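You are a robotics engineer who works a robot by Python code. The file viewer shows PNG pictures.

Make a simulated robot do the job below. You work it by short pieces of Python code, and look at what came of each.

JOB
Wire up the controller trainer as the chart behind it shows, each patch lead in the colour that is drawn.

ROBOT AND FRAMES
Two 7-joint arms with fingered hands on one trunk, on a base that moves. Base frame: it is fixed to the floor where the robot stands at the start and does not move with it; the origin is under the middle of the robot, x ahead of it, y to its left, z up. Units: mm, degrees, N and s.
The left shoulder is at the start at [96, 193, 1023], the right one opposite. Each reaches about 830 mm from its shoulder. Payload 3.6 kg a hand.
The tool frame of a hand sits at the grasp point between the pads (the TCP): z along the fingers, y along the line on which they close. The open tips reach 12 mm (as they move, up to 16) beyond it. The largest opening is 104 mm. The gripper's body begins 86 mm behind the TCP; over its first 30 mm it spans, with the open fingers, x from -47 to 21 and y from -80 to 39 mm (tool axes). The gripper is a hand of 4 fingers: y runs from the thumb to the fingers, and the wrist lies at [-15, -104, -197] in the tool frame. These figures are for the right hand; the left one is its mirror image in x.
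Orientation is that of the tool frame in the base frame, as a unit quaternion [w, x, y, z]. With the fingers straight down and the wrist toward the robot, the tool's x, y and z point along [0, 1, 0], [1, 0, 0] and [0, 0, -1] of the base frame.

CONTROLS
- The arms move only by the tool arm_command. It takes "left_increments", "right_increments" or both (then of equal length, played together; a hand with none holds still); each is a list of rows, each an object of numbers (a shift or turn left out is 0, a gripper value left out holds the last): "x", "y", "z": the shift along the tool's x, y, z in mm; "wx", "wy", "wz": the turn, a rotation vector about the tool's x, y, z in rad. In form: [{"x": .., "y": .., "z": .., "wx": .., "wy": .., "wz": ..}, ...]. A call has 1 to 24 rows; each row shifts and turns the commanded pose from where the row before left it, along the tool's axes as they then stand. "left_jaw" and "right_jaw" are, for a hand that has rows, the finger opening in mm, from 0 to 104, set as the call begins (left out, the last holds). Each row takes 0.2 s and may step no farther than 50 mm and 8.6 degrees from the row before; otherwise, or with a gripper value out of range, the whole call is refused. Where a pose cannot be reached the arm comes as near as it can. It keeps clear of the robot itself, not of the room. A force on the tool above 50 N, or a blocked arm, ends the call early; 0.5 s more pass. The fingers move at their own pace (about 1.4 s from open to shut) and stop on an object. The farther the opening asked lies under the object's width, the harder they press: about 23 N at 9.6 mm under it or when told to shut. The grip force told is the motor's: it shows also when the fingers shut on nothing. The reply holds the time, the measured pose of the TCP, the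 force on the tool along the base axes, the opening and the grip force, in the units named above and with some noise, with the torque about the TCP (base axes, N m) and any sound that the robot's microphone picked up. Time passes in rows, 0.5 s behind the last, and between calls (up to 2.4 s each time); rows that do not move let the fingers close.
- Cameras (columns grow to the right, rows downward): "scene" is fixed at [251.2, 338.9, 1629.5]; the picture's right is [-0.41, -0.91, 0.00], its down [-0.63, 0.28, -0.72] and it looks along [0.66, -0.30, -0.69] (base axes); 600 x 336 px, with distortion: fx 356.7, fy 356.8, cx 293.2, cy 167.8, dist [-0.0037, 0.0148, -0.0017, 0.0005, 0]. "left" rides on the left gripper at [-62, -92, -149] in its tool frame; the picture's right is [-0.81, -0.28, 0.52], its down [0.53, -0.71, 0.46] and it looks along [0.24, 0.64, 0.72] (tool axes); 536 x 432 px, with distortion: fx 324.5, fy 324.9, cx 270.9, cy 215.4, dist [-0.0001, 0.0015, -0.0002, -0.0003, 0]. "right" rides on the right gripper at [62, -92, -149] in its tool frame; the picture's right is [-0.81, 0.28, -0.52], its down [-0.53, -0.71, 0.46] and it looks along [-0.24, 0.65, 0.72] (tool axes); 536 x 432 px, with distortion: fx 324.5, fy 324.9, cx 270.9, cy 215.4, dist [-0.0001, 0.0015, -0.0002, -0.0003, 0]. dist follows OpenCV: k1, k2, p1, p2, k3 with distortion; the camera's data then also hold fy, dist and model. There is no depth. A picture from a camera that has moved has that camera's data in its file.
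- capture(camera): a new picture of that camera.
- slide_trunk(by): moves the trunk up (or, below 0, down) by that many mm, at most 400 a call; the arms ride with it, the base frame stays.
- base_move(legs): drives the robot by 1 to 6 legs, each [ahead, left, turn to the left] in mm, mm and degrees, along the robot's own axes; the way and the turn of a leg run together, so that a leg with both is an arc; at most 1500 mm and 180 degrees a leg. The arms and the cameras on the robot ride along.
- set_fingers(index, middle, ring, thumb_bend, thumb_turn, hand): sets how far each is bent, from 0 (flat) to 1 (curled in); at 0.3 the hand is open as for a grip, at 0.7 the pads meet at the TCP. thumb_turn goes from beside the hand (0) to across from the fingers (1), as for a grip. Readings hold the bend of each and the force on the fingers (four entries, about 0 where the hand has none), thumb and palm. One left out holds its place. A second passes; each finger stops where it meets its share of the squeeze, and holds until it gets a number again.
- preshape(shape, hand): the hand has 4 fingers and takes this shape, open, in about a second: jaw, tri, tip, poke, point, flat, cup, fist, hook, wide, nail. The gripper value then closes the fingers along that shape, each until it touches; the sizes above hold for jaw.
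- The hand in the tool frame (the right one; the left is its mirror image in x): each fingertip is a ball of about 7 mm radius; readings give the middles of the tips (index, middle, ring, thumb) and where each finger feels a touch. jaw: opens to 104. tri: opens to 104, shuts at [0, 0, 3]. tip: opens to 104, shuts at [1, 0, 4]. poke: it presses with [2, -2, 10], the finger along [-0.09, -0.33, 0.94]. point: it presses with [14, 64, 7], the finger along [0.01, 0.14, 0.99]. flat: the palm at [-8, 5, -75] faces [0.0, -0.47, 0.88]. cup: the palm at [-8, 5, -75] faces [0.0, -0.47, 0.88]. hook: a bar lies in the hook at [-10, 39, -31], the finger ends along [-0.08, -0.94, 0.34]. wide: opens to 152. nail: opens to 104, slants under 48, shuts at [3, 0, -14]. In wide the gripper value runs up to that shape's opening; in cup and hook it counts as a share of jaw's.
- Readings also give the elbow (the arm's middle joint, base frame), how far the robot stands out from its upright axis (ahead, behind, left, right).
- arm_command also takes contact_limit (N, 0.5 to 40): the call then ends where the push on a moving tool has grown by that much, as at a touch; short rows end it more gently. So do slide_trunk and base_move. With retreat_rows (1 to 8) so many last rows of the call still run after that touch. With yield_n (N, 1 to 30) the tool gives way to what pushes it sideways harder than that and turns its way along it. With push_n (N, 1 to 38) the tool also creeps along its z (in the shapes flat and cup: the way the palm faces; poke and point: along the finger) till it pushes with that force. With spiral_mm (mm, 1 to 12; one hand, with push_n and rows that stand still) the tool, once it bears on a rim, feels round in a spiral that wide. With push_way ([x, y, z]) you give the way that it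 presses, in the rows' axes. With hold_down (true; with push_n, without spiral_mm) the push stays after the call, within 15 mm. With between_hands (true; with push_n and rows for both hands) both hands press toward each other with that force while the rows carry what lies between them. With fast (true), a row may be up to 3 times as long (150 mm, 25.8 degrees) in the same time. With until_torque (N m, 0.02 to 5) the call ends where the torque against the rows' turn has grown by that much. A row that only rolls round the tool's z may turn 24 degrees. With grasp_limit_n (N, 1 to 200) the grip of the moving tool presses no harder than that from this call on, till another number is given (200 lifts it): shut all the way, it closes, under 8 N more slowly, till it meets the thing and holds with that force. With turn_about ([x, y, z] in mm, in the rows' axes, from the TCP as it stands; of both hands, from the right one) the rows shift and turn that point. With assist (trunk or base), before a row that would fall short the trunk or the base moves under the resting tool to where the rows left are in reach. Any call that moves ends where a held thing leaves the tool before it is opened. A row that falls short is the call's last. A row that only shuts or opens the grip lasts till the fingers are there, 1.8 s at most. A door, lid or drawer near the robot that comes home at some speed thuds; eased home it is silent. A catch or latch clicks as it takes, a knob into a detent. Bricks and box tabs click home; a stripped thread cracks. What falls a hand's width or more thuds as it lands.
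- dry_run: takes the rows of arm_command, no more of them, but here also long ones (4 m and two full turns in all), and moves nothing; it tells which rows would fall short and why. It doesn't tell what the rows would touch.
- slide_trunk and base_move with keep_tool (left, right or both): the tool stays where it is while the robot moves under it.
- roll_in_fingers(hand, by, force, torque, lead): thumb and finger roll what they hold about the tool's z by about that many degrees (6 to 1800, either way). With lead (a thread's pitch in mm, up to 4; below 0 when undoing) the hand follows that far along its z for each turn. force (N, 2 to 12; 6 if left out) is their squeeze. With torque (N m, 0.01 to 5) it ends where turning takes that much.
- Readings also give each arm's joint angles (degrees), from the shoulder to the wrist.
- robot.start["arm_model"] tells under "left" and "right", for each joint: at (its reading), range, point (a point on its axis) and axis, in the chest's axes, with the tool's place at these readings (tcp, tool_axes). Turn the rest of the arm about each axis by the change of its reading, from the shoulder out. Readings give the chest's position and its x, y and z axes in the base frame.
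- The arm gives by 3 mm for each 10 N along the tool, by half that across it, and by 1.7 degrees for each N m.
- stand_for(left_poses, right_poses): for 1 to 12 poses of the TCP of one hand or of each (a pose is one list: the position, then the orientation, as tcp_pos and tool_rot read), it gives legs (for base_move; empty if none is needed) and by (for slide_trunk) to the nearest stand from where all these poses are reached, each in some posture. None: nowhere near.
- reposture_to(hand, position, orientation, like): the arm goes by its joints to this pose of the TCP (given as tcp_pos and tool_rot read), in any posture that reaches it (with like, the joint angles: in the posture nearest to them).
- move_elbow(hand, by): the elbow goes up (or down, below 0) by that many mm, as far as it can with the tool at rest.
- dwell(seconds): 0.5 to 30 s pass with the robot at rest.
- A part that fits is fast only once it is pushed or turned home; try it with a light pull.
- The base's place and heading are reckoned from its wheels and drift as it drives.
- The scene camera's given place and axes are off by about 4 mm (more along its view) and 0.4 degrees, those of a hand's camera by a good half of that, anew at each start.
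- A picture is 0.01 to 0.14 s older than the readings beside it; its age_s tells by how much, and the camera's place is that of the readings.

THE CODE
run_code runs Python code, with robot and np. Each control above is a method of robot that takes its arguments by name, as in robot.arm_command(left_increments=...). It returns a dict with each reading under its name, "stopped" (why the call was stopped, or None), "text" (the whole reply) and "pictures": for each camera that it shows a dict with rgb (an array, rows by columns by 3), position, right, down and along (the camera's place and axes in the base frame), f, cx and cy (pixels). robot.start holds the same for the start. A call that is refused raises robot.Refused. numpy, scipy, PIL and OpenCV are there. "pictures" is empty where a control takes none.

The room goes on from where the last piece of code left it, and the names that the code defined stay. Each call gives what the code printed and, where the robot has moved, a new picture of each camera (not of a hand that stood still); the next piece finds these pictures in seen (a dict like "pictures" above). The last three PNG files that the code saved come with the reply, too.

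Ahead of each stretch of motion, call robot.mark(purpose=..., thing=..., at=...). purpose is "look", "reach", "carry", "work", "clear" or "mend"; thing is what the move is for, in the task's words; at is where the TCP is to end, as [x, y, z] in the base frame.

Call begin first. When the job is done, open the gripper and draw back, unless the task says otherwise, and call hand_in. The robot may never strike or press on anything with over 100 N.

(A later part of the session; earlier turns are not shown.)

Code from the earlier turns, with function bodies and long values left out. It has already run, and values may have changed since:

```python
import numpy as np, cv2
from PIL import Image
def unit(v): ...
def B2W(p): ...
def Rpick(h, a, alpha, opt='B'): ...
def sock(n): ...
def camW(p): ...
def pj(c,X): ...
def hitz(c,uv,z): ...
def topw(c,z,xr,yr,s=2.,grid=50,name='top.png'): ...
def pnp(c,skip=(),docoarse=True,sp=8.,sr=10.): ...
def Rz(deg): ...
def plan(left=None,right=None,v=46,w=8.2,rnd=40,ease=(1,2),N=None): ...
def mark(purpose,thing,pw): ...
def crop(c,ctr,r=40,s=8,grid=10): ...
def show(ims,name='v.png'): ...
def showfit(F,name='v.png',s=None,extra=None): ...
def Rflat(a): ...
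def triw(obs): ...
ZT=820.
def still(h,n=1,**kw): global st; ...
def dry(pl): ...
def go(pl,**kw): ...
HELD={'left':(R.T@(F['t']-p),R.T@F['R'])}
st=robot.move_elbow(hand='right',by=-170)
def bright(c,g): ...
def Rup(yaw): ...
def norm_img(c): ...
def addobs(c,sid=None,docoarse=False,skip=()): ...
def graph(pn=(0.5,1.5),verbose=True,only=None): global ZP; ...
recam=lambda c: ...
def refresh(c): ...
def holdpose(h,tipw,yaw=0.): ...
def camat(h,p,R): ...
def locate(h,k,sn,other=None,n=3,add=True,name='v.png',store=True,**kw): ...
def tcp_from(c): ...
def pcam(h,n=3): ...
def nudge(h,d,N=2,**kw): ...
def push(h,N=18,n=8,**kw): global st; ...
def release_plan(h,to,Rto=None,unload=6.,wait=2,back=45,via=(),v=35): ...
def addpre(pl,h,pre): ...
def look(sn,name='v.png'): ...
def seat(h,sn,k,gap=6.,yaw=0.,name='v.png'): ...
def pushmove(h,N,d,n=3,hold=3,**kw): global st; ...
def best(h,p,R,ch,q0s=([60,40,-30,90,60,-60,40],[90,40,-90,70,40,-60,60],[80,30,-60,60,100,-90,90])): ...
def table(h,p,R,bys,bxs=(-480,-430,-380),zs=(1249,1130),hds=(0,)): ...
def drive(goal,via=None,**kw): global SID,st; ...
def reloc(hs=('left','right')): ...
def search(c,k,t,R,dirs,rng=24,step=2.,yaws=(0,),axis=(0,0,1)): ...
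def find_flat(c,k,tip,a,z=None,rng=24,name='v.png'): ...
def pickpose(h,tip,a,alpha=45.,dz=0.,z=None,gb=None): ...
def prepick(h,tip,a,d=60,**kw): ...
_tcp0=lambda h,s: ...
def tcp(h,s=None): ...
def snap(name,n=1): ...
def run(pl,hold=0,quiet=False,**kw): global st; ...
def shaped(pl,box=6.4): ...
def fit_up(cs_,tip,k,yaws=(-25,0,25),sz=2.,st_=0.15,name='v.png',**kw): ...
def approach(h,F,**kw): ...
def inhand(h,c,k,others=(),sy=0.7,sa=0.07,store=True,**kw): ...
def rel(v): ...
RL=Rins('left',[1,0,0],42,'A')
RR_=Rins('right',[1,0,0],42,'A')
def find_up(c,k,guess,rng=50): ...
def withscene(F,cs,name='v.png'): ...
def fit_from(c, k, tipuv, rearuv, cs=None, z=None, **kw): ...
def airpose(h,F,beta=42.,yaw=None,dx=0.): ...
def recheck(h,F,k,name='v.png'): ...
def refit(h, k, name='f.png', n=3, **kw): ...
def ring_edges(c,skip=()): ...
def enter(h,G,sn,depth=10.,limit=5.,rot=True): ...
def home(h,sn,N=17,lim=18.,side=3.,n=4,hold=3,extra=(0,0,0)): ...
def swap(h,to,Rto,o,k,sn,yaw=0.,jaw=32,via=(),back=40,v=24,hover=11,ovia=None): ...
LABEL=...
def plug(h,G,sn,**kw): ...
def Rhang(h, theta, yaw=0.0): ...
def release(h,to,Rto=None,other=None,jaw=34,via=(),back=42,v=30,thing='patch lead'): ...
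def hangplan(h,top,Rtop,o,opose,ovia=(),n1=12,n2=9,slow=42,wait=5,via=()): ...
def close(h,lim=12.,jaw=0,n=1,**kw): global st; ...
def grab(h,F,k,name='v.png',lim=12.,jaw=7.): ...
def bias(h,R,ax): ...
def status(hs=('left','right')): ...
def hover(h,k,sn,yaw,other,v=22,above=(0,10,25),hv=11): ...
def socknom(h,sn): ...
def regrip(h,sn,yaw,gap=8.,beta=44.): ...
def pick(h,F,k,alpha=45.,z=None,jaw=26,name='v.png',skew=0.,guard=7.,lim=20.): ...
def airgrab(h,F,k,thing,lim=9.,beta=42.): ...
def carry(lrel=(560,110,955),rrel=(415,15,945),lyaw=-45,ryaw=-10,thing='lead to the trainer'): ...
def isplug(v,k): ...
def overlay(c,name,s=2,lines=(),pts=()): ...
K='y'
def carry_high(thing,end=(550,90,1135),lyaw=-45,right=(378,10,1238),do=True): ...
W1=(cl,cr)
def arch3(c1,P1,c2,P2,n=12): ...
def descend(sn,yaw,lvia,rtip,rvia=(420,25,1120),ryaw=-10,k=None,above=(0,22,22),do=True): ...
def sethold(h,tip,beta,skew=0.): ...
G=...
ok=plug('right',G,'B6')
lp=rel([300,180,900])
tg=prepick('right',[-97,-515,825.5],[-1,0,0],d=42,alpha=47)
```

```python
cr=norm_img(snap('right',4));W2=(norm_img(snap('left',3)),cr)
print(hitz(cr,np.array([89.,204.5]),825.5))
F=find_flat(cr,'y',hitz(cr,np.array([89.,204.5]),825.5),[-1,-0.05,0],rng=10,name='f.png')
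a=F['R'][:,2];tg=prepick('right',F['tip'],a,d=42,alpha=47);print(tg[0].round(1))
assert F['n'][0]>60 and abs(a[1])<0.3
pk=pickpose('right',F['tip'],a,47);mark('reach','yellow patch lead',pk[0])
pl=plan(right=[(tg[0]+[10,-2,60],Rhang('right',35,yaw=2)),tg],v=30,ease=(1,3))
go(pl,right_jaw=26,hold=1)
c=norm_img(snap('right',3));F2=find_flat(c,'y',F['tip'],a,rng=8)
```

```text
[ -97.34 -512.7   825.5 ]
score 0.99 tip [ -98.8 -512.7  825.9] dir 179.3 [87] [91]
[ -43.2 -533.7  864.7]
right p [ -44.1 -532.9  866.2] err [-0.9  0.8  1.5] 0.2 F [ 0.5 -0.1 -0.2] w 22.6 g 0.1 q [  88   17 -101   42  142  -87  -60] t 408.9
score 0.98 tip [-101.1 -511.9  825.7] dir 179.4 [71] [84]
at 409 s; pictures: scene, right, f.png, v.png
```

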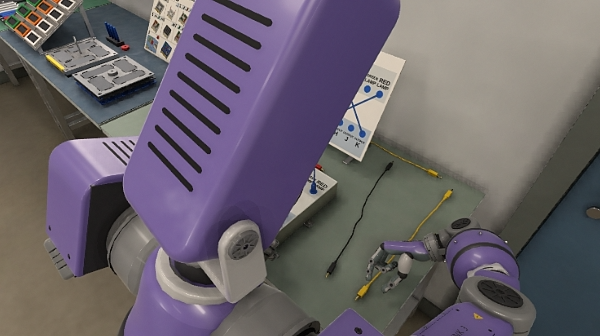

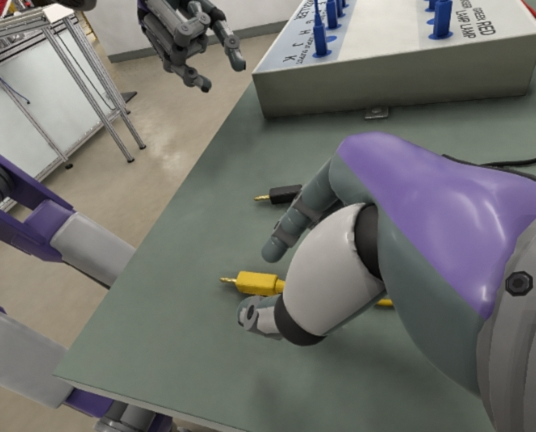

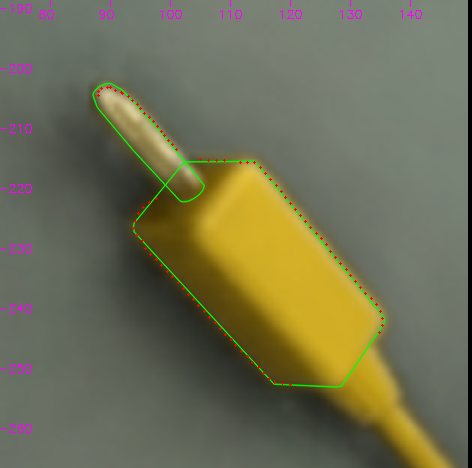

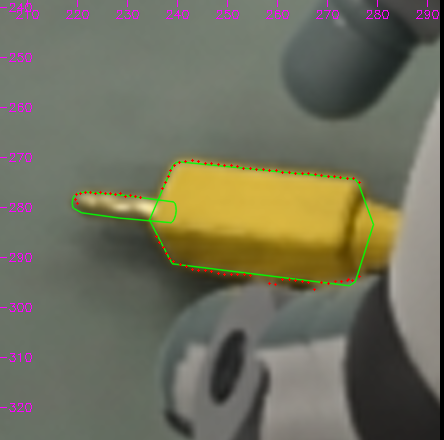

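```python
_close1=close
def close(h,lim=12.,jaw=0,n=2,**kw): return _close1(h,lim,jaw,n,**kw)
G=pick('right',F2,'y',alpha=47,jaw=26);status(['right'])
```

```text
right p [ -58.3 -511.8  837.4] err [ 2.1  0.2 -1.1] 0.2 F [0.  0.  0.2] w 22.6 g 0.0 q [  84   14 -100   41  140  -84  -61] t 410.0
STOPPED stopped in row 4 (right hand): the force on the tool changed by as much as was asked; the 
right p [ -59.8 -511.2  831.8] err [0.6 0.8 3.3] 0.2 F [-0.1 -0.1  0.9] w 28.5 g 0.0 q [  84   13 -100   39  140  -85  -62] t 411.3
touch [None, None, None, array([ -64.5, -534.2,  820.3])] tips [array([ -61.9, -491.1,  829.1]), array([ -61.8, -532.1,  830. ])]
close None w 6.2 g 8.8 tips [1.0, 9.9, 3.6] [0.4, -12.2, 2.9] [0.66, 0.97, 0.99, 0.67, 1.0] [8.9, 0.0, 0.0, 0.0, 9.5, 0.0] t 413.2
right tip in hand [23.2 -0.8 31.3] beta 41.0 skew -0.5 (tips 1.9) roll 6.6 pinch in plug [ -1.3  -0.8 -19.3] [70] [80] tipW [ -99.2 -510.8  827.5] axis [-1.  0.]
right w 6.2 g 8.8 [1.0, 9.9, 3.6] [0.4, -12.2, 2.9] touch [[0.5, 5.1, 5.0], [0.0, -6.9, 2.9]]
at 413 s; pictures: scene, right, v.png
```

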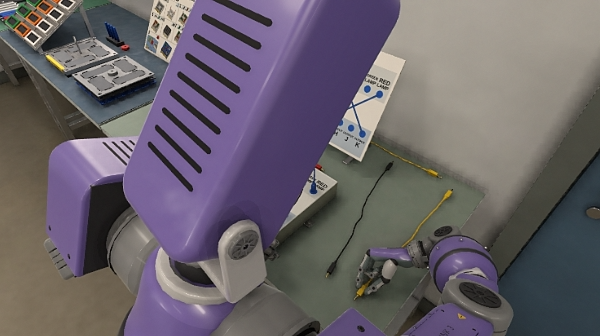

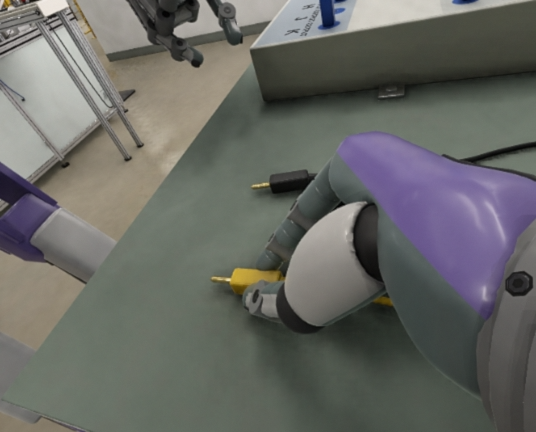

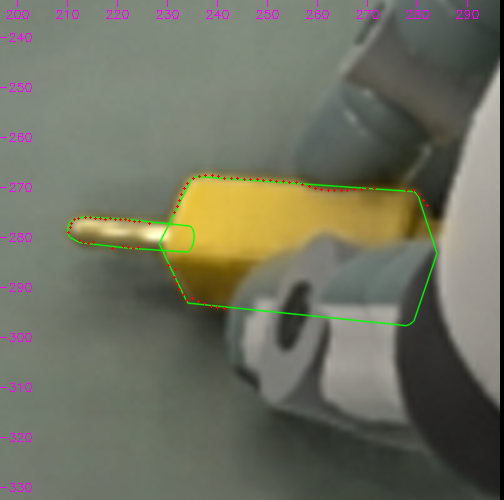

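```python
top=np.array([-112,-505,1251.]);mark('carry','yellow patch lead',top)
pl=hangplan('right',top,Rpick('right',[-1,0,0],46,'A'),'left',(np.array([-92,-470,872.]),RL),n1=13)
go(pl,left_jaw=48);status()
```

```text
max row cost 0.84
left p [ -91.8 -469.6  872.6] err [0.2 0.4 0.6] 0.3 F [-0.4  0.  -0.4] w 44.7 g 0.1 q [  7  10 -24 131  22 -64 -77] t 418.0
right p [-113.9 -506.3 1251.9] err [-1.9 -1.3  0.9] 0.3 F [-0.3  0.3  0.1] w 8.2 g 9.0 q [117  34 -76  88 150 -91  -9] t 418.0
left w 44.7 g 0.1 [0.3, 30.9, 4.8] [-0.2, -31.4, 3.4] touch None
right w 8.2 g 9.0 [1.0, 9.9, 3.6] [0.7, -12.0, 3.4] touch [[1.1, 5.0, 3.6], [1.8, -6.5, 2.2]]
at 418 s; pictures: scene, right, left
```

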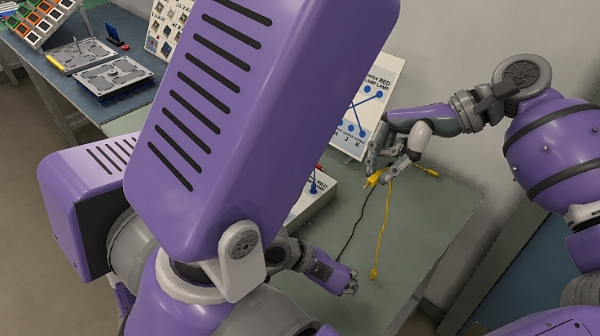

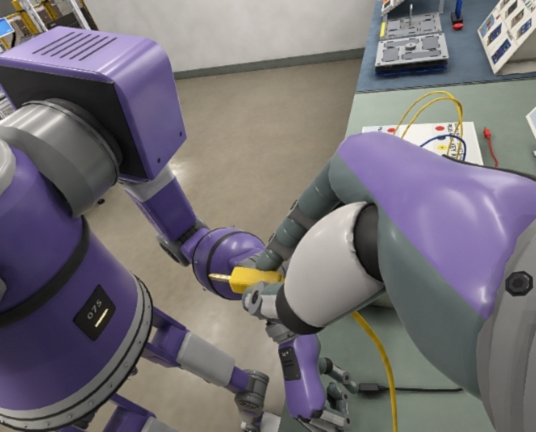

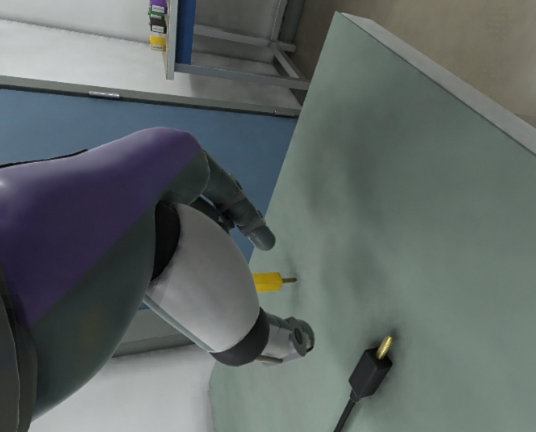

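```python
cl=norm_img(snap('left',3));cs=snap('scene',3);W3=cl
t0=hitz(cl,np.array([297.3,280.]),ZT+0.3);print(t0)
F=fit_up([cl],t0,'y',sz=1.0,name=None);withscene(F,cs)
```

```text
[ -22.84 -510.1   820.3 ]
tip [ -22.  -511.8  820.2] axis [ 0.09 -0.04] yaw -0 [71] [71] 57.6
tip [ -21.9 -511.8  820. ] axis [ 0.08 -0.04] yaw 1 [74] [74] 60.5
tip [ -21.2 -512.3  819.7] axis [ 0.08 -0.04] yaw 4 [71] [71] 59.1
at 419 s; pictures: v.png
```

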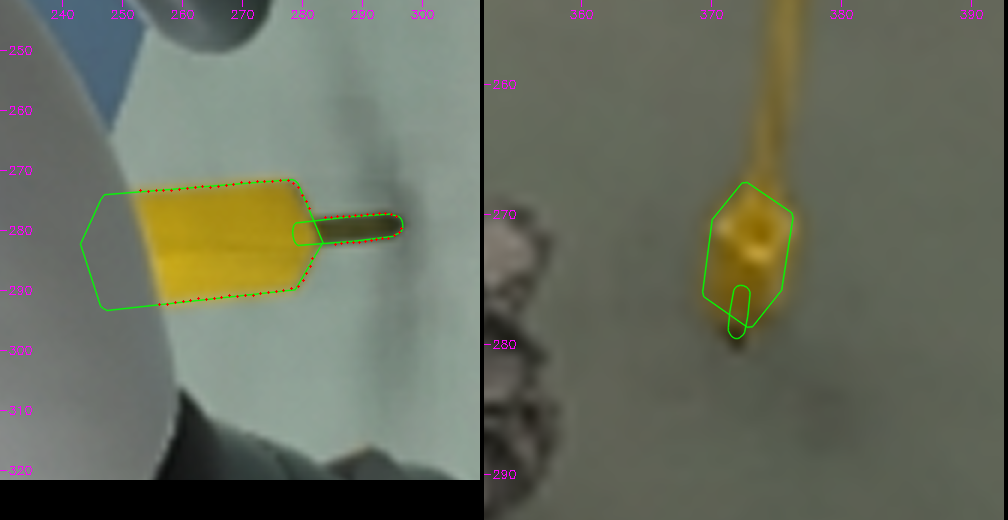

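```python
def airreach(h,F,k,thing,beta=42.):
    ax=F['R'][:,2];p_g,R=airpose(h,F,beta);p_g=p_g+bias(h,R,ax);mark('reach',thing,p_g)
    p,_=tcp(h);hd=unit(np.r_[R[:2,2],0]);lat=(p-p_g)-hd*((p-p_g)@hd)
    go(plan(**{h:[(p_g-30*hd+0.1*lat,R),(p_g,R)]},v=20,rnd=20,ease=(1,4)),hold=1,**{h+'_jaw':42})
    G=recheck(h,F,k,name='r.png');p,R=tcp(h);d=G['d']+bias(h,R,G['R'][:,2]);dt=np.array([d@unit(np.cross(R[:,1],ax)),d@R[:,1],d@ax]);print('off',dt.round(1));G['dd']=d;G['dt']=dt
    return G
G=airreach('left',F,'y','yellow patch lead')
```

```text
left p [ -27.2 -510.1  858.9] err [ 1.5 -0.4 -1.4] 0.2 F [ 0.5 -0.4  0.5] w 40.8 g 0.2 q [ 20  12 -34 116  19 -50 -68] t 420.4
tip [ -24.3 -509.5  821.7] axis [ 0.06 -0.03] yaw 1 [134, 71] [134, 71] want-have [-2.  -0.3  1. ]
off [-3.  -0.7 -1.2]
at 422 s; pictures: scene, left, r.png
```

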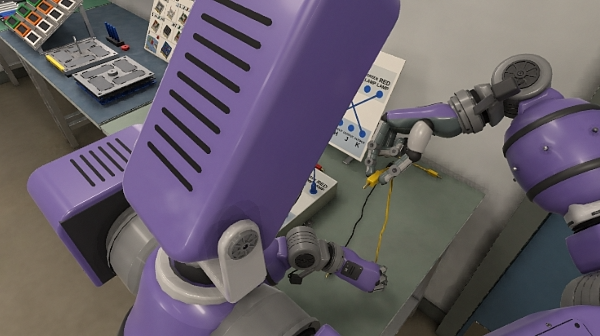

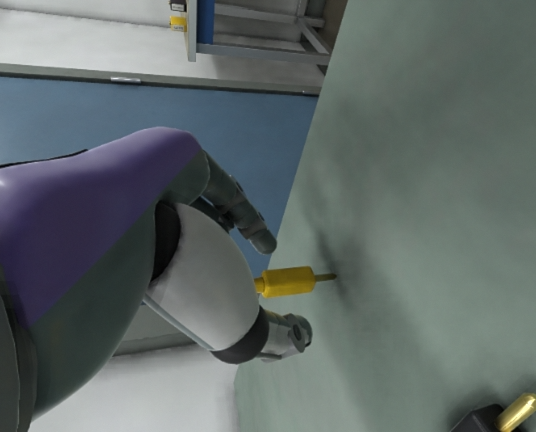

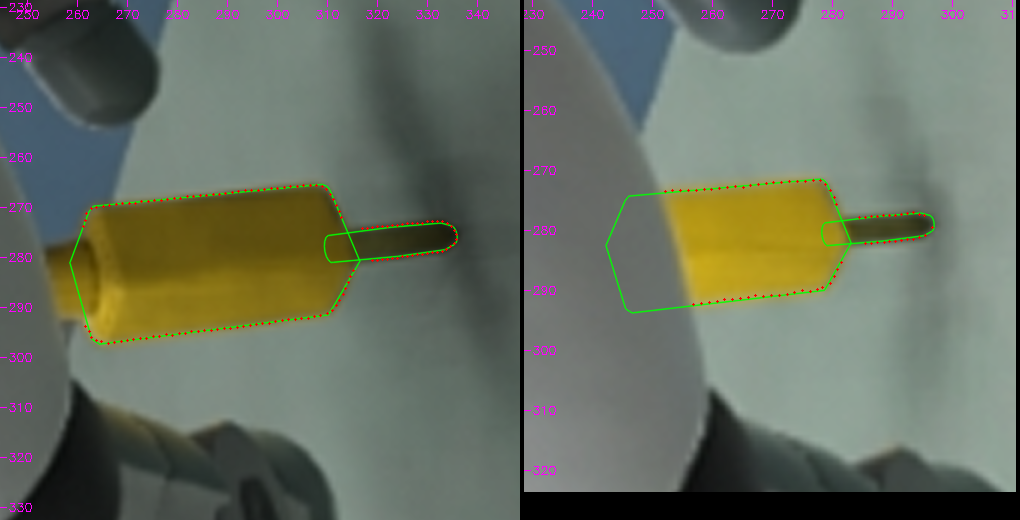

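```python
G=grab('left',G,'y',lim=9,jaw=0);status()
```

```text
close None w 9.0 g 8.7 tips [-0.7, 9.4, 3.9] [1.5, -12.1, 4.6] [0.68, 0.95, 0.97, 0.66, 1.0] [8.5, 0.1, 0.0, 0.1, 8.5, 0.0] t 427.3
left tip in hand [-26.4  -3.   28.2] beta 45.0 skew -2.6 (tips 0.3) roll 0.9 pinch in plug [  2.1   0.  -19.3] [107] [109] tipW [ -24.7 -506.9  822.6] axis [0.03 0.  ]
left w 9.0 g 8.7 [-0.7, 9.4, 3.9] [1.5, -12.1, 4.6] touch [[-0.8, 5.0, 3.8], [-0.3, -6.8, 2.6]]
right w 8.4 g 8.5 [1.0, 9.9, 3.6] [-0.3, -12.2, 3.4] touch [[0.7, 4.7, 4.2], [-0.1, -7.1, 3.1]]
at 429 s; pictures: scene, left, v.png
```

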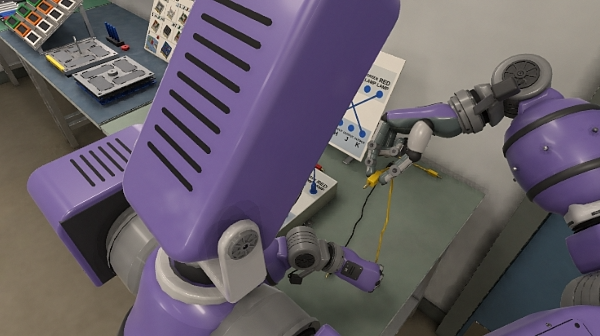

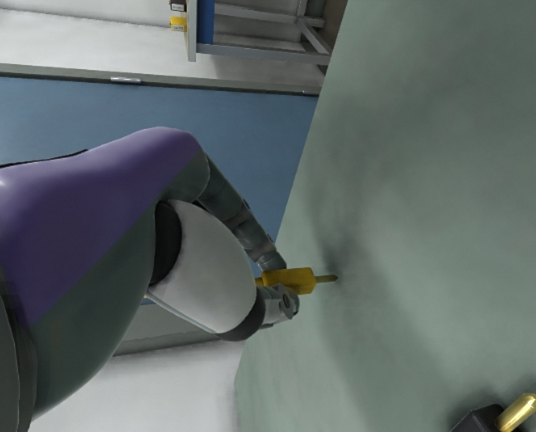

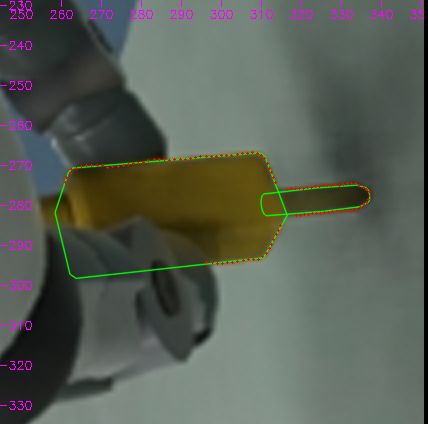

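```python
ok=carry_high('yellow lead to the trainer');print(ok)
W4=(norm_img(snap('left',4)),norm_img(snap('right',4)),snap('scene',4))
G=refit('left','y',name='f.png');G=refit('right','y',name='g.png')
```

```text
N 17 [  89.6 -387.  1173.7]
left p [  88.3 -388.2 1172.7] err [-1.3 -1.2 -1. ] 0.2 F [ 0.2 -0.2 -0.7] w 8.9 g 9.2 q [  82   24  -18   81   96 -102 -102] t 432.4
right p [ -81.7 -464.8 1238.8] err [-0.5  1.   0.8] 0.4 F [ 0.2  0.3 -0.1] w 8.5 g 8.8 q [134  42 -78 136  81 -62   1] t 432.4
left w 8.9 g 9.2 [-0.7, 9.4, 3.9] [0.4, -11.9, 2.5] touch [[-0.8, 4.6, 4.0], [0.0, -7.0, 3.3]]
right w 8.5 g 8.8 [1.0, 9.9, 3.6] [0.5, -12.0, 2.7] touch [[1.5, 5.4, 3.3], [1.1, -6.9, 3.6]]
True
left tip in hand [-26.7  -2.3  29.5] beta 45.3 skew -2.1 (tips 2.6) roll -3.5 pinch in plug [ -0.   -0.4 -20.8] [84] [109] tipW [  89.5 -387.7 1134.1] axis [-0.01  0.  ]
right tip in hand [25.1 -0.2 30.1] beta 45.9 skew -0.0 (tips 2.5) roll 1.0 pinch in plug [ -2.4  -0.9 -19.6] [83] [87] tipW [ -80.5 -467.1 1199. ] axis [-0.1  0. ]
at 432 s; pictures: scene, right, left, f.png, g.png
```

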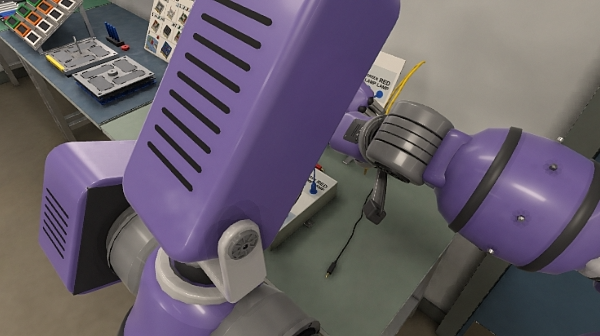

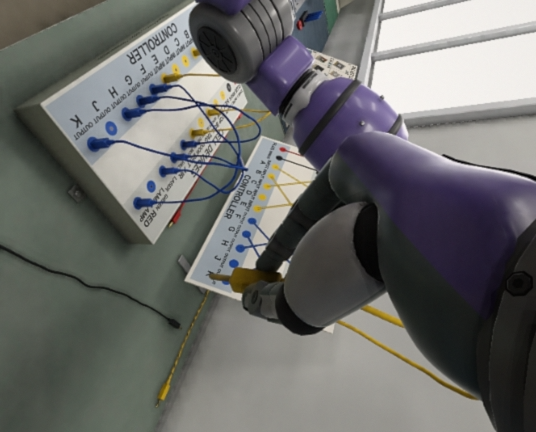

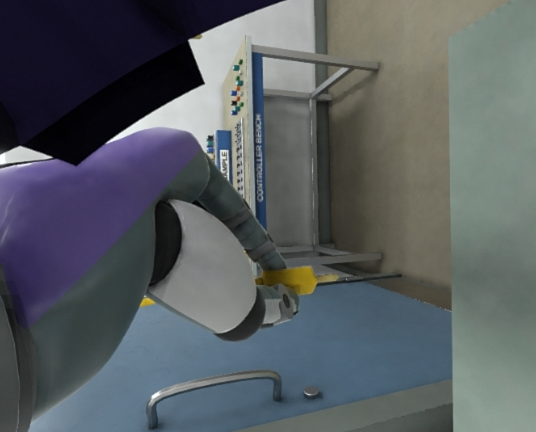

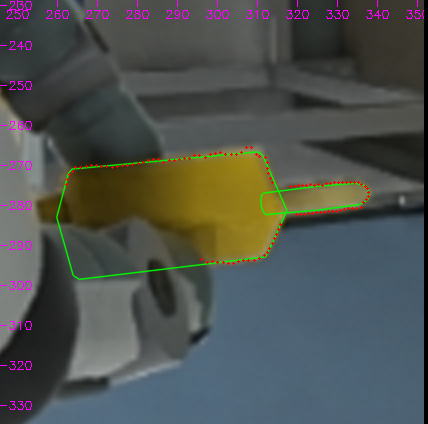

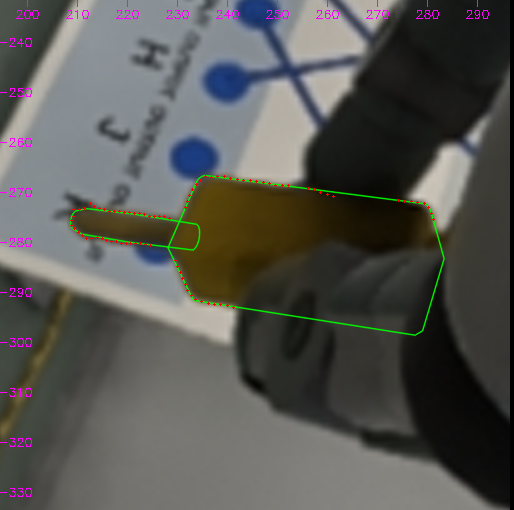

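```python
print(LABEL['T3'],LABEL['B2'],B2W(np.array(st['left_elbow'])).round())
mark('carry','yellow lead to socket '+LABEL['T3'],holdpose('left',sock('T3')+[0,0,11],yaw=-45)[0])
drive([-524,122,0]);reloc();status();print(tcp('left')[0].round(),tcp('right')[0].round())
```

```text
STOP KEY INPUT A [-142. -165. 1131.]
drive None [-517.9  135.4   -1.4] t 438.3 []
left (6, array([ -0.7, -10.4,  -1.3,  -0.5,   4.9,   2.7]), np.float64(0.4))
right (8, array([ -1.1, -12.3,  -0.9,   0.8,  -0. ,   8. ]), np.float64(0.06))
{13: array([1033.76,  132.95,  -71.99])} chi [2.4, 1.5]
base [-519.3  121.6   -1. ]
left w 8.9 g 8.8 [-0.7, 9.4, 3.9] [0.4, -11.9, 2.5] touch [[-1.6, 5.6, 4.3], [0.5, -7.4, 3.8]]
right w 8.5 g 8.8 [1.0, 9.9, 3.6] [0.5, -12.0, 2.7] touch [[1.4, 5.2, 4.2], [1.1, -6.9, 3.1]]
[  28.  206. 1173.] [-142.  128. 1239.]
at 438 s; pictures: scene, right, left
```

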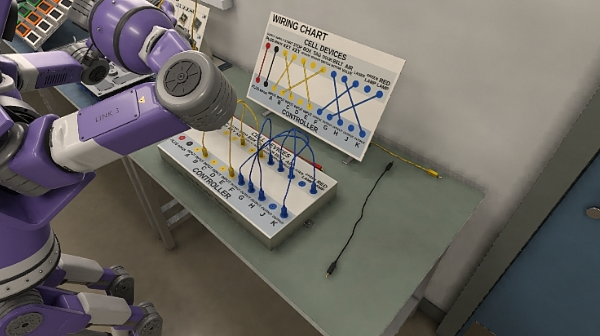

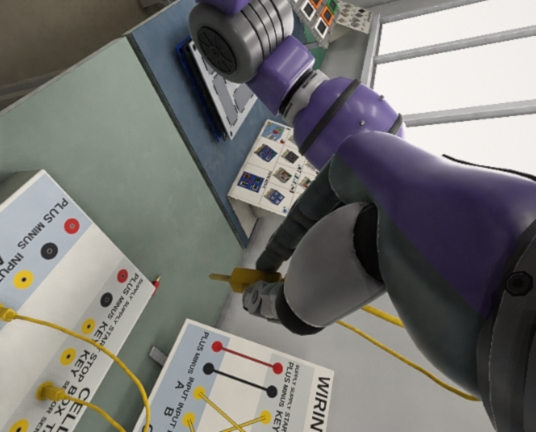

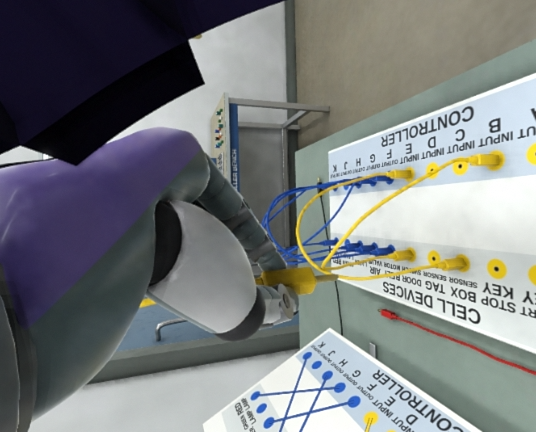

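```python
def descend(sn,yaw,lvia,rtip,rvia=(424,25,1120),ryaw=-10,k=None,above=(0,22,22),do=True):
    k=k or K
    for h in('left','right'): inhand(h,norm_img(snap(h,3)),k,rngs=(4,3,2,1.5))
    tg=holdpose('left',sock(sn)+[0,0,11],yaw=yaw);tr=holdpose('right',rtip,yaw=ryaw);pr=tcp('right')[0]
    lw=[(np.array(v,float),tg[1]) for v in lvia]+[(tg[0]+np.array(above),tg[1]),tg]
    rw=[(rel(rvia),Rz(ryaw/2)@Rhang('right',88)),tr]
    pl=plan(left=lw,right=rw,v=27,rnd=30,ease=(2,4));print('N',pl['N'])
    if not do: return dry(pl)
    mark('carry','lead to socket '+LABEL[sn],tg[0]);go(pl,hold=1);status()
    return locate('left',k,sn,other='right',store=False,rngs=(4,3,2,1.5))
G=descend('T3',-52,[(36,215,1090),(48,195,990)],(-100,150,945))
```

```text
left tip in hand [-26.2  -1.6  30.5] beta 45.0 skew -1.9 (tips 2.8) roll -1.9 pinch in plug [ -0.8  -0.9 -21.1] [82] [92] tipW [  30.1  203.7 1133.2] axis [-0.01 -0.01]
right tip in hand [24.9 -0.2 30.2] beta 45.8 skew -0.1 (tips 2.4) roll -1.1 pinch in plug [ -2.5  -0.9 -19.6] [87] [89] tipW [-141.7  127.5 1199.9] axis [-0.1 -0. ]
N 14
left p [ 59.2 110.1 930.6] err [ 1.3 -2.1 -0.6] 0.2 F [ 0.   0.  -0.3] w 8.9 g 9.2 q [  71   11  -30   55   86  -87 -137] t 441.6
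right p [-105.1  153.9  981.5] err [-0.9  3.1 -2.5] 0.3 F [-1.1 -0.1 -1.4] w 7.6 g 9.0 q [  96   31 -103  134   12  -69   23] t 441.6
left w 8.9 g 9.2 [-0.7, 9.4, 3.9] [0.4, -11.9, 2.5] touch [[-1.0, 5.1, 4.2], [-0.6, -7.5, 3.8]]
right w 7.6 g 9.0 [1.0, 9.9, 3.6] [0.2, -11.5, 3.5] touch [[0.8, 5.1, 3.3], [-0.3, -7.6, 2.7]]
left tip in hand [-26.9  -2.7  29. ] beta 47.1 skew -3.6 (tips 1.1) roll -1.4 pinch in plug [ -0.7  -0.9 -20.6] [57, 34] [60, 38] tipW [ 60.9 110.6 892.4] axis [0.   0.05]
  rings 7 own ring seen True rms 0.21 socket shift [ 0.8 -1.7  1. ] tip-socket [ 0.16  2.34 11.34] tilt 2.8
at 442 s; pictures: scene, right, left, v.png
```

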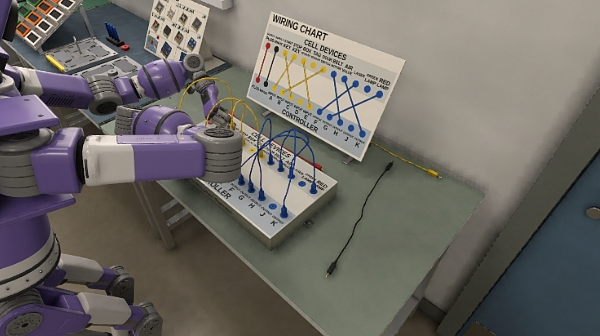

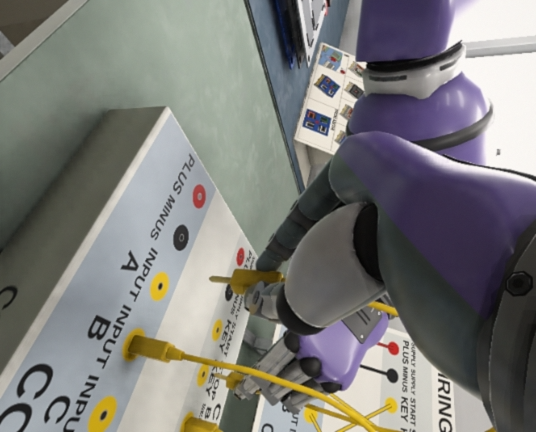

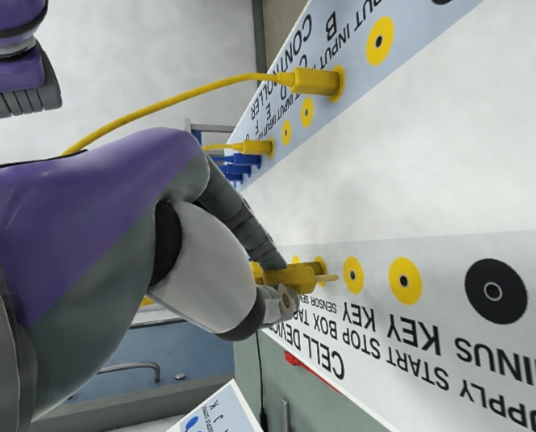

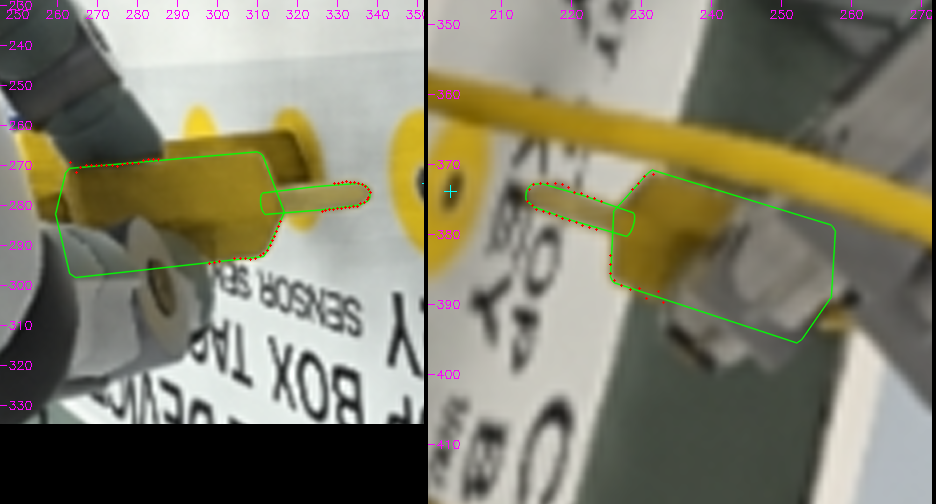

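```python
HELD['left']=(G['th'],G['Rh'])
ok=plug('left',G,'T3');print(ok);status()
```

```text
tip now [-0.7  0.2 -8. ] F [0.2 0.5 2.2] w 8.9 8.6 [-0.7, 9.4, 3.9] [1.4, -12.5, 3.4] t 443.3
None ['heard: snap']
moved [  1.8   1.3 -10.8] turn 0.5 F [-2.4 -0.7 15.4] T [-0.08  0.05 -0.03] w 7.0 17.6 [-1.1, 11.4, 4.5] [1.2, -9.6, 2.3] t 444.9
True
left w 7.0 g 17.6 [-1.1, 11.4, 4.5] [1.2, -9.6, 2.3] touch [[-0.7, 7.4, 3.9], [1.1, -5.3, 1.7]]
right w 7.7 g 8.8 [1.0, 9.9, 3.6] [1.4, -12.0, 2.9] touch [[1.4, 5.5, 4.4], [0.5, -6.8, 2.9]]
at 445 s; pictures: scene, left, v.png
```

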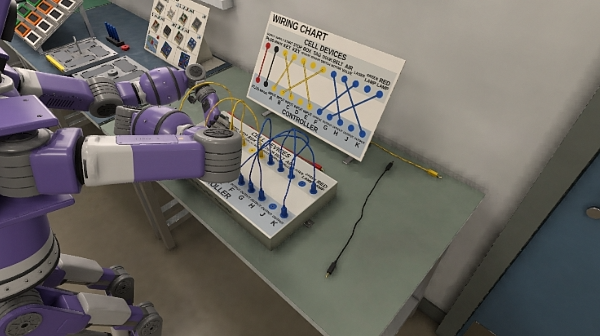

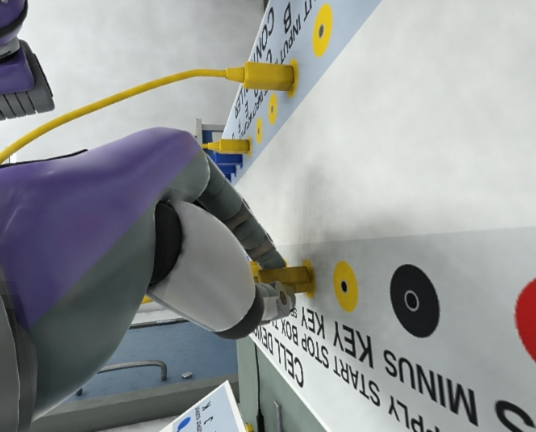

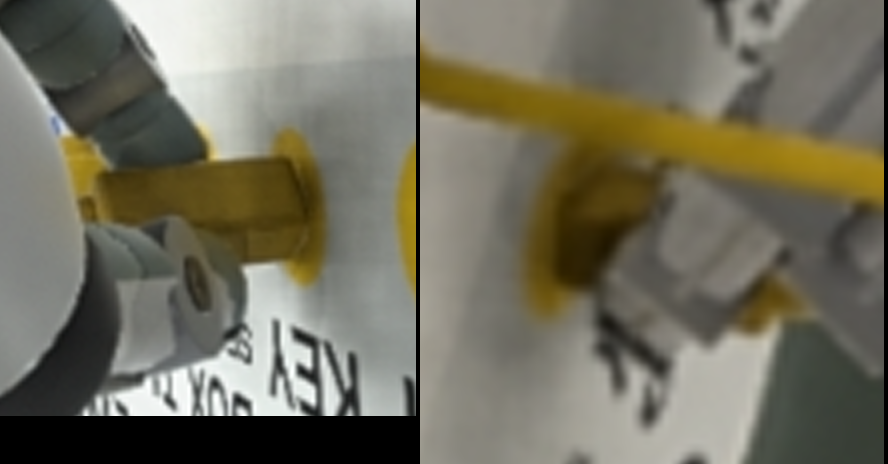

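```python
G=swap('left',[55,265,945],Rz(-45)@RL,'right','y','B2',jaw=30,via=[(np.array([45,200,952.]),Rz(-48)@RL)],ovia=lambda tg:[(tg[0]+[-28,0,42],tg[1]),(tg[0]+[-3,0,22],tg[1])]);status()
```

```text
right tip in hand [24.5 -0.6 31.2] beta 44.9 skew -1.1 (tips -0.6) roll 0.8 pinch in plug [ -3.2  -1.2 -19.6] [90] [99] tipW [-101.2  151.7  943.4] axis [ 0.01 -0.02]
left p [ 55.  261.5 945.6] err [ 0.  -3.5  0.6] 0.6 F [-0.1 -0.1 -0.4] w 29.7 g 0.0 q [  67   27  -23   63   89  -94 -134] t 447.8
right p [-63.6 152.5 930.2] err [ 1.  -1.3 -0.2] 0.2 F [-0.2  0.2  0.4] w 7.7 g 8.2 q [  94   35 -106  121    9  -43   16] t 447.8
right tip in hand [24.4 -0.8 31.4] beta 46.0 skew -2.2 (tips -1.7) roll 1.8 pinch in plug [ -4.   -1.8 -19.6] [91, 27] [99, 30] tipW [-58.6 152.5 890.9] axis [-0.02 -0.02]
  rings 6 own ring seen True rms 0.54 socket shift [ 0.8 -0.1 -1.2] tip-socket [ 0.6  -1.45 12.04] tilt 1.4
left w 29.7 g 0.0 [0.0, 21.4, 3.7] [0.0, -23.1, 2.8] touch None
right w 7.7 g 8.2 [1.0, 9.9, 3.6] [1.4, -12.0, 2.9] touch [[0.6, 5.1, 4.2], [0.8, -7.5, 3.1]]
at 448 s; pictures: scene, right, left, v.png
```

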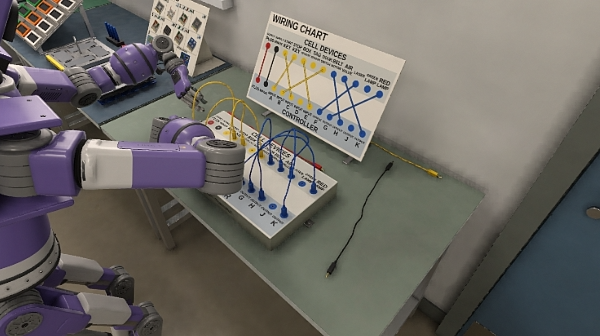

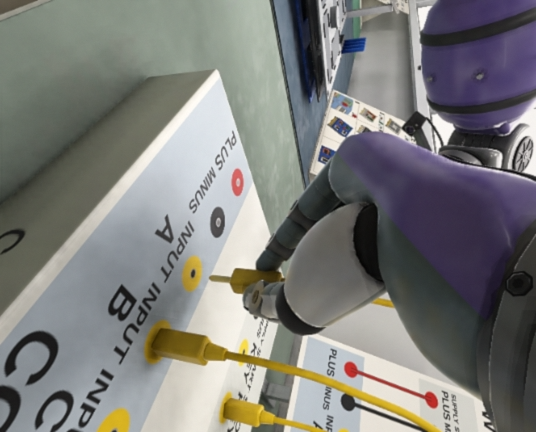

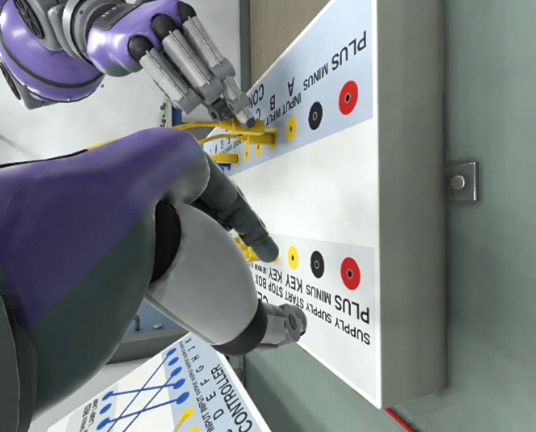

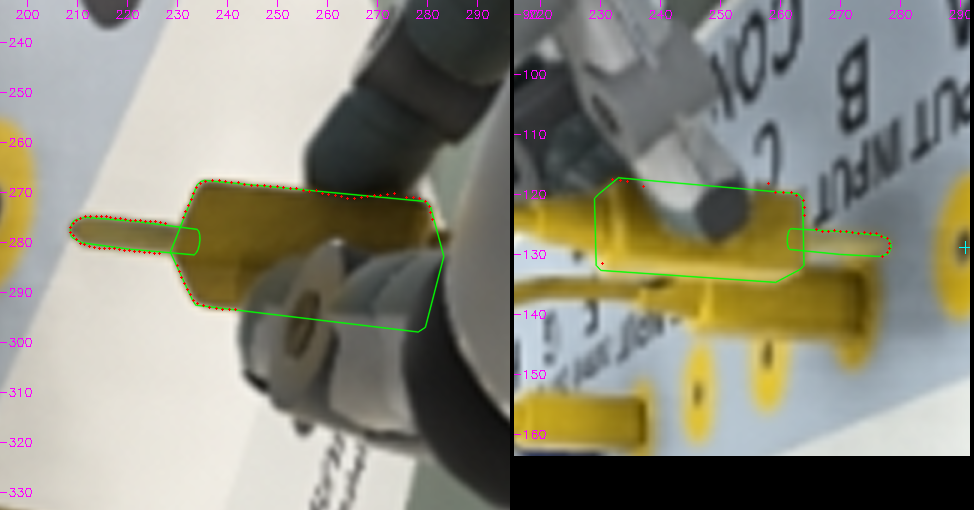

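```python
c=G['cs'][0];cP=pnp(c,docoarse=False,sp=1.0,sr=2.5);print([e[0] for e in cP['E']])
uv=pj(c,G['s']);im,f=crop(c,uv,r=30,s=10);q=f(uv);cv2.drawMarker(im,(int(q[0]),int(q[1])),(0,255,255),cv2.MARKER_CROSS,11,1);Image.fromarray(im.astype('u1')).save('v.png')
```

```text
['T1', 'T2', 'B0', 'B1', 'B2', 'B4']
at 448 s; pictures: v.png
```

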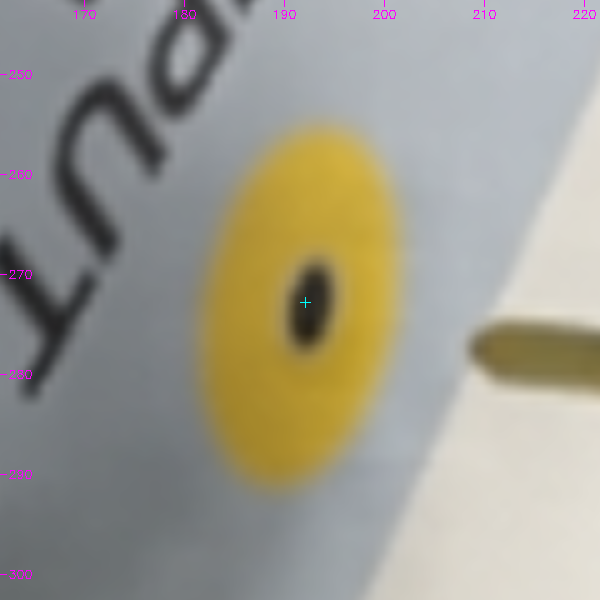

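```python
p,R=tcp('right');hd=unit(np.r_[R[:2,2],0])
ok=plug('right',G,'B2',extra=0.8*hd);print(ok);status()
```

```text
tip now [  1.    1.6 -10.5] F [-0.5  0.2  4.5] w 8.4 18.6 [3.3, 8.9, 3.9] [1.4, -12.0, 2.9] t 449.5
None ['heard: snap']
moved [ 2.5 -0.7 -9.8] turn 0.6 F [-3.4 -0.2 15.7] T [ 0.01 -0.   -0.01] w 8.3 18.3 [0.4, 10.1, 3.6] [0.1, -10.7, 1.7] t 451.9
True
left w 29.7 g 0.0 [0.0, 21.4, 3.7] [0.0, -23.1, 2.8] touch None
right w 8.3 g 18.3 [0.4, 10.1, 3.6] [0.1, -10.7, 1.7] touch [[0.9, 6.0, 4.1], [-0.4, -5.9, 1.7]]
at 452 s; pictures: scene, right, v.png
```

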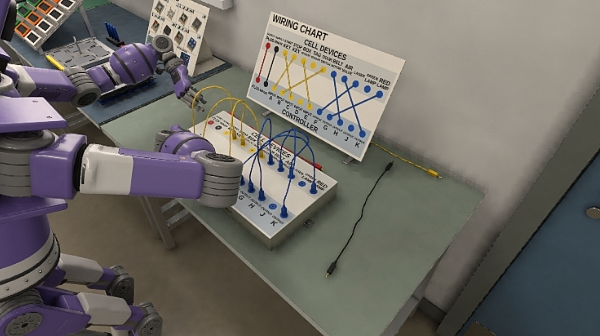

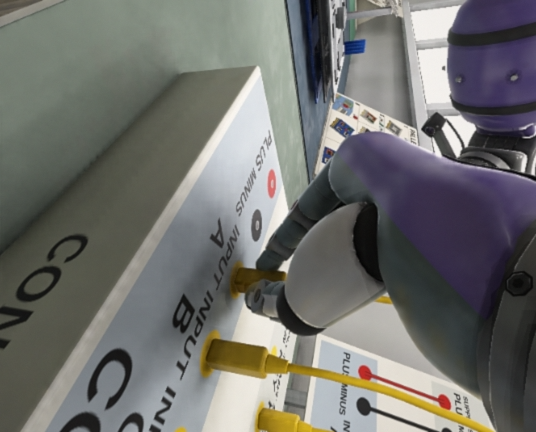

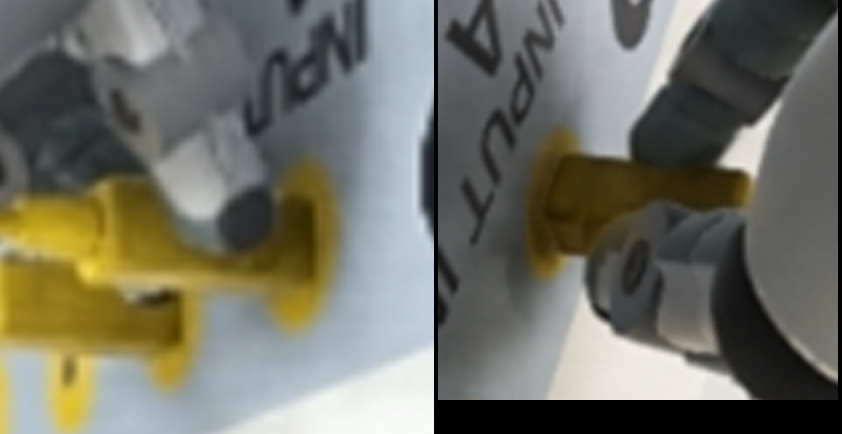

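```python
cs=snap('scene',4)
c4=pnp(W4[1],docoarse=False,sp=3.0,sr=2.5);print(len(c4['E']),c4['rms'],(c4['pos']-W4[1]['pos']).round(1))
a=topw(c4,ZT+3,(340,500),(-560,-240),s=3,grid=20,name=None);b=topw(cs,ZT+3,(340,500),(-560,-240),s=3,grid=20,name=None)
Image.fromarray(np.vstack([a,b]).astype('u1')).save('v.png')
F3=find_flat(c4,'y',hitz(c4,np.array([157.,405.]),825.5),[0.05,-1,0],rng=10,name='f.png')
topw(cs,0,(-300,900),(-1900,-500),s=0.6,grid=100,name='a.png');print(cs['pos'])
```

```text
7 0.11283642113363952 [-1.  -0.5  0.8]
score 0.79 tip [ 428.2 -469.1  825.7] dir -88.5 [33] [39]
[-486.19 -682.21 1633.68]
at 452 s; pictures: v.png, f.png, a.png
```

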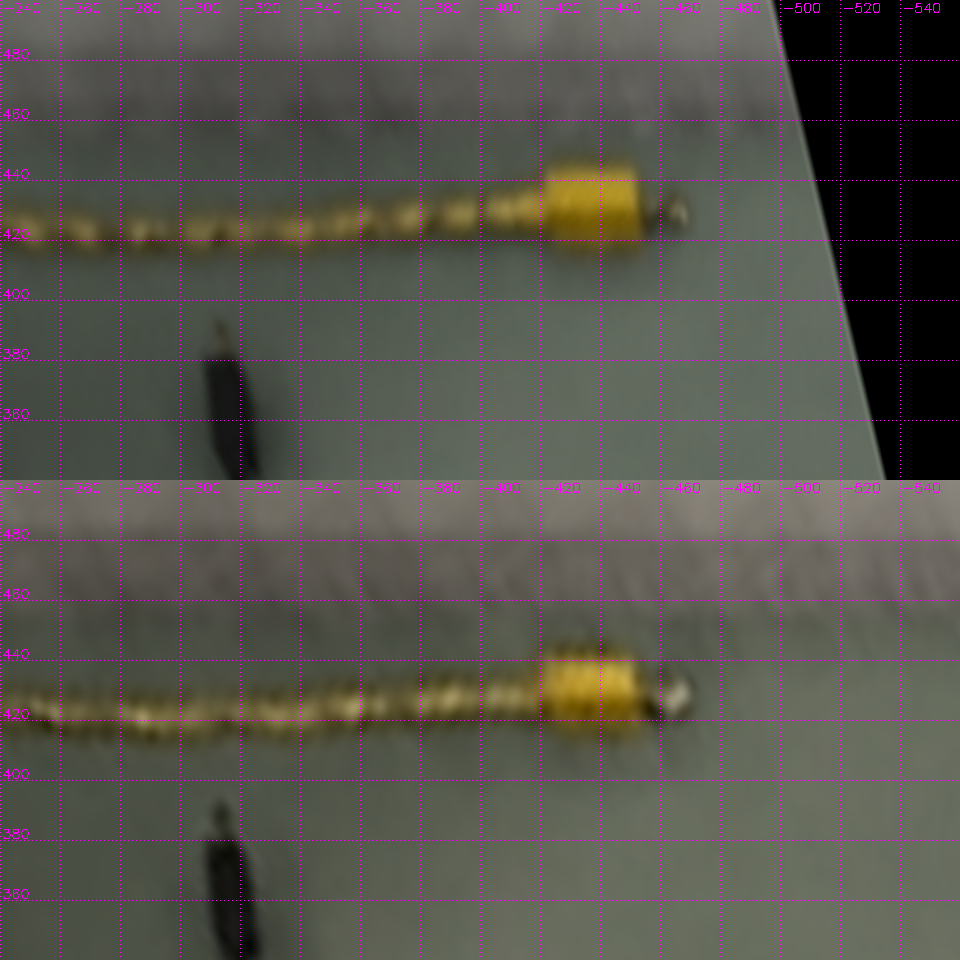

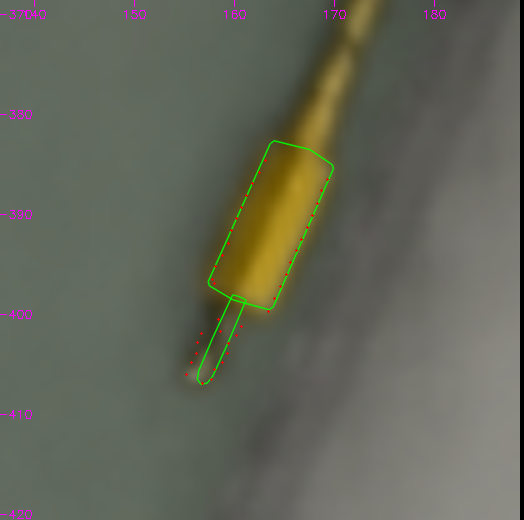

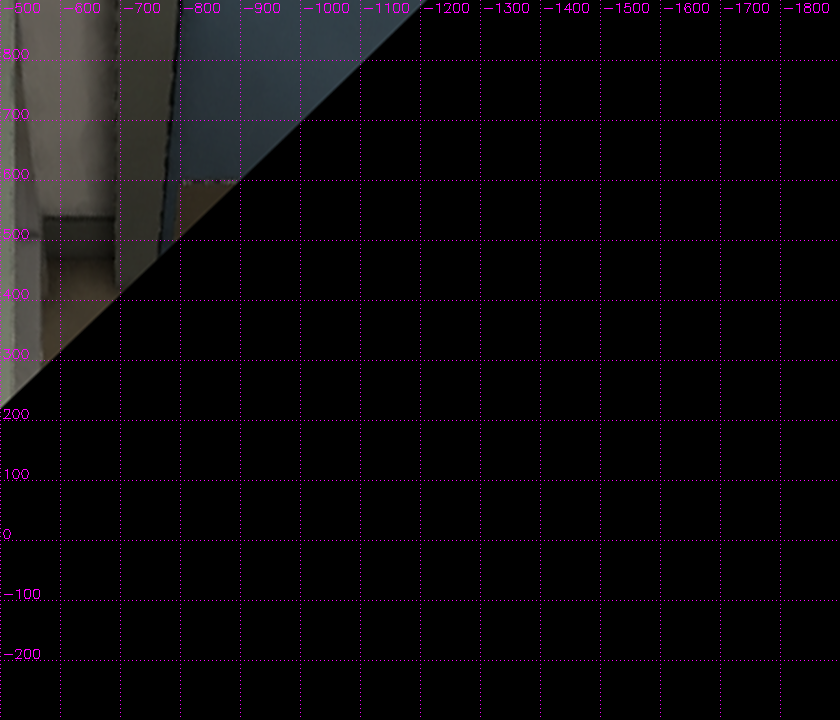

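```python
s0=robot.start['pictures']['scene']['rgb']
show([s0,cs['rgb']],'a.png')
show([cv2.resize(W1[0]['rgb'].astype('u1'),None,fx=1.5,fy=1.5),cv2.resize(W4[0]['rgb'].astype('u1'),None,fx=1.5,fy=1.5)],'b.png')
print('handle',triw([(W1[0],np.array([271.,364.])),(W4[0],np.array([277.,400.]))]),triw([(W1[0],np.array([166.,388.])),(W4[0],np.array([152.,426.]))]))
print('handle bar',triw([(W1[0],np.array([266.,346.])),(W4[0],np.array([272.,375.]))]))
print('leg foot',hitz(W2[0],np.array([530.,200.]),0))
```

```text
handle (array([ 427.14, -825.99, 1024.76]), [1.0, 1.0]) (array([ 440.32, -850.28, 1261.37]), [0.8, 0.8])
handle bar (array([ 406.93, -883.02, 1017.22]), [0.8, 0.8])
leg foot [-119.43 -680.67    0.  ]
at 452 s; pictures: a.png, b.png
```

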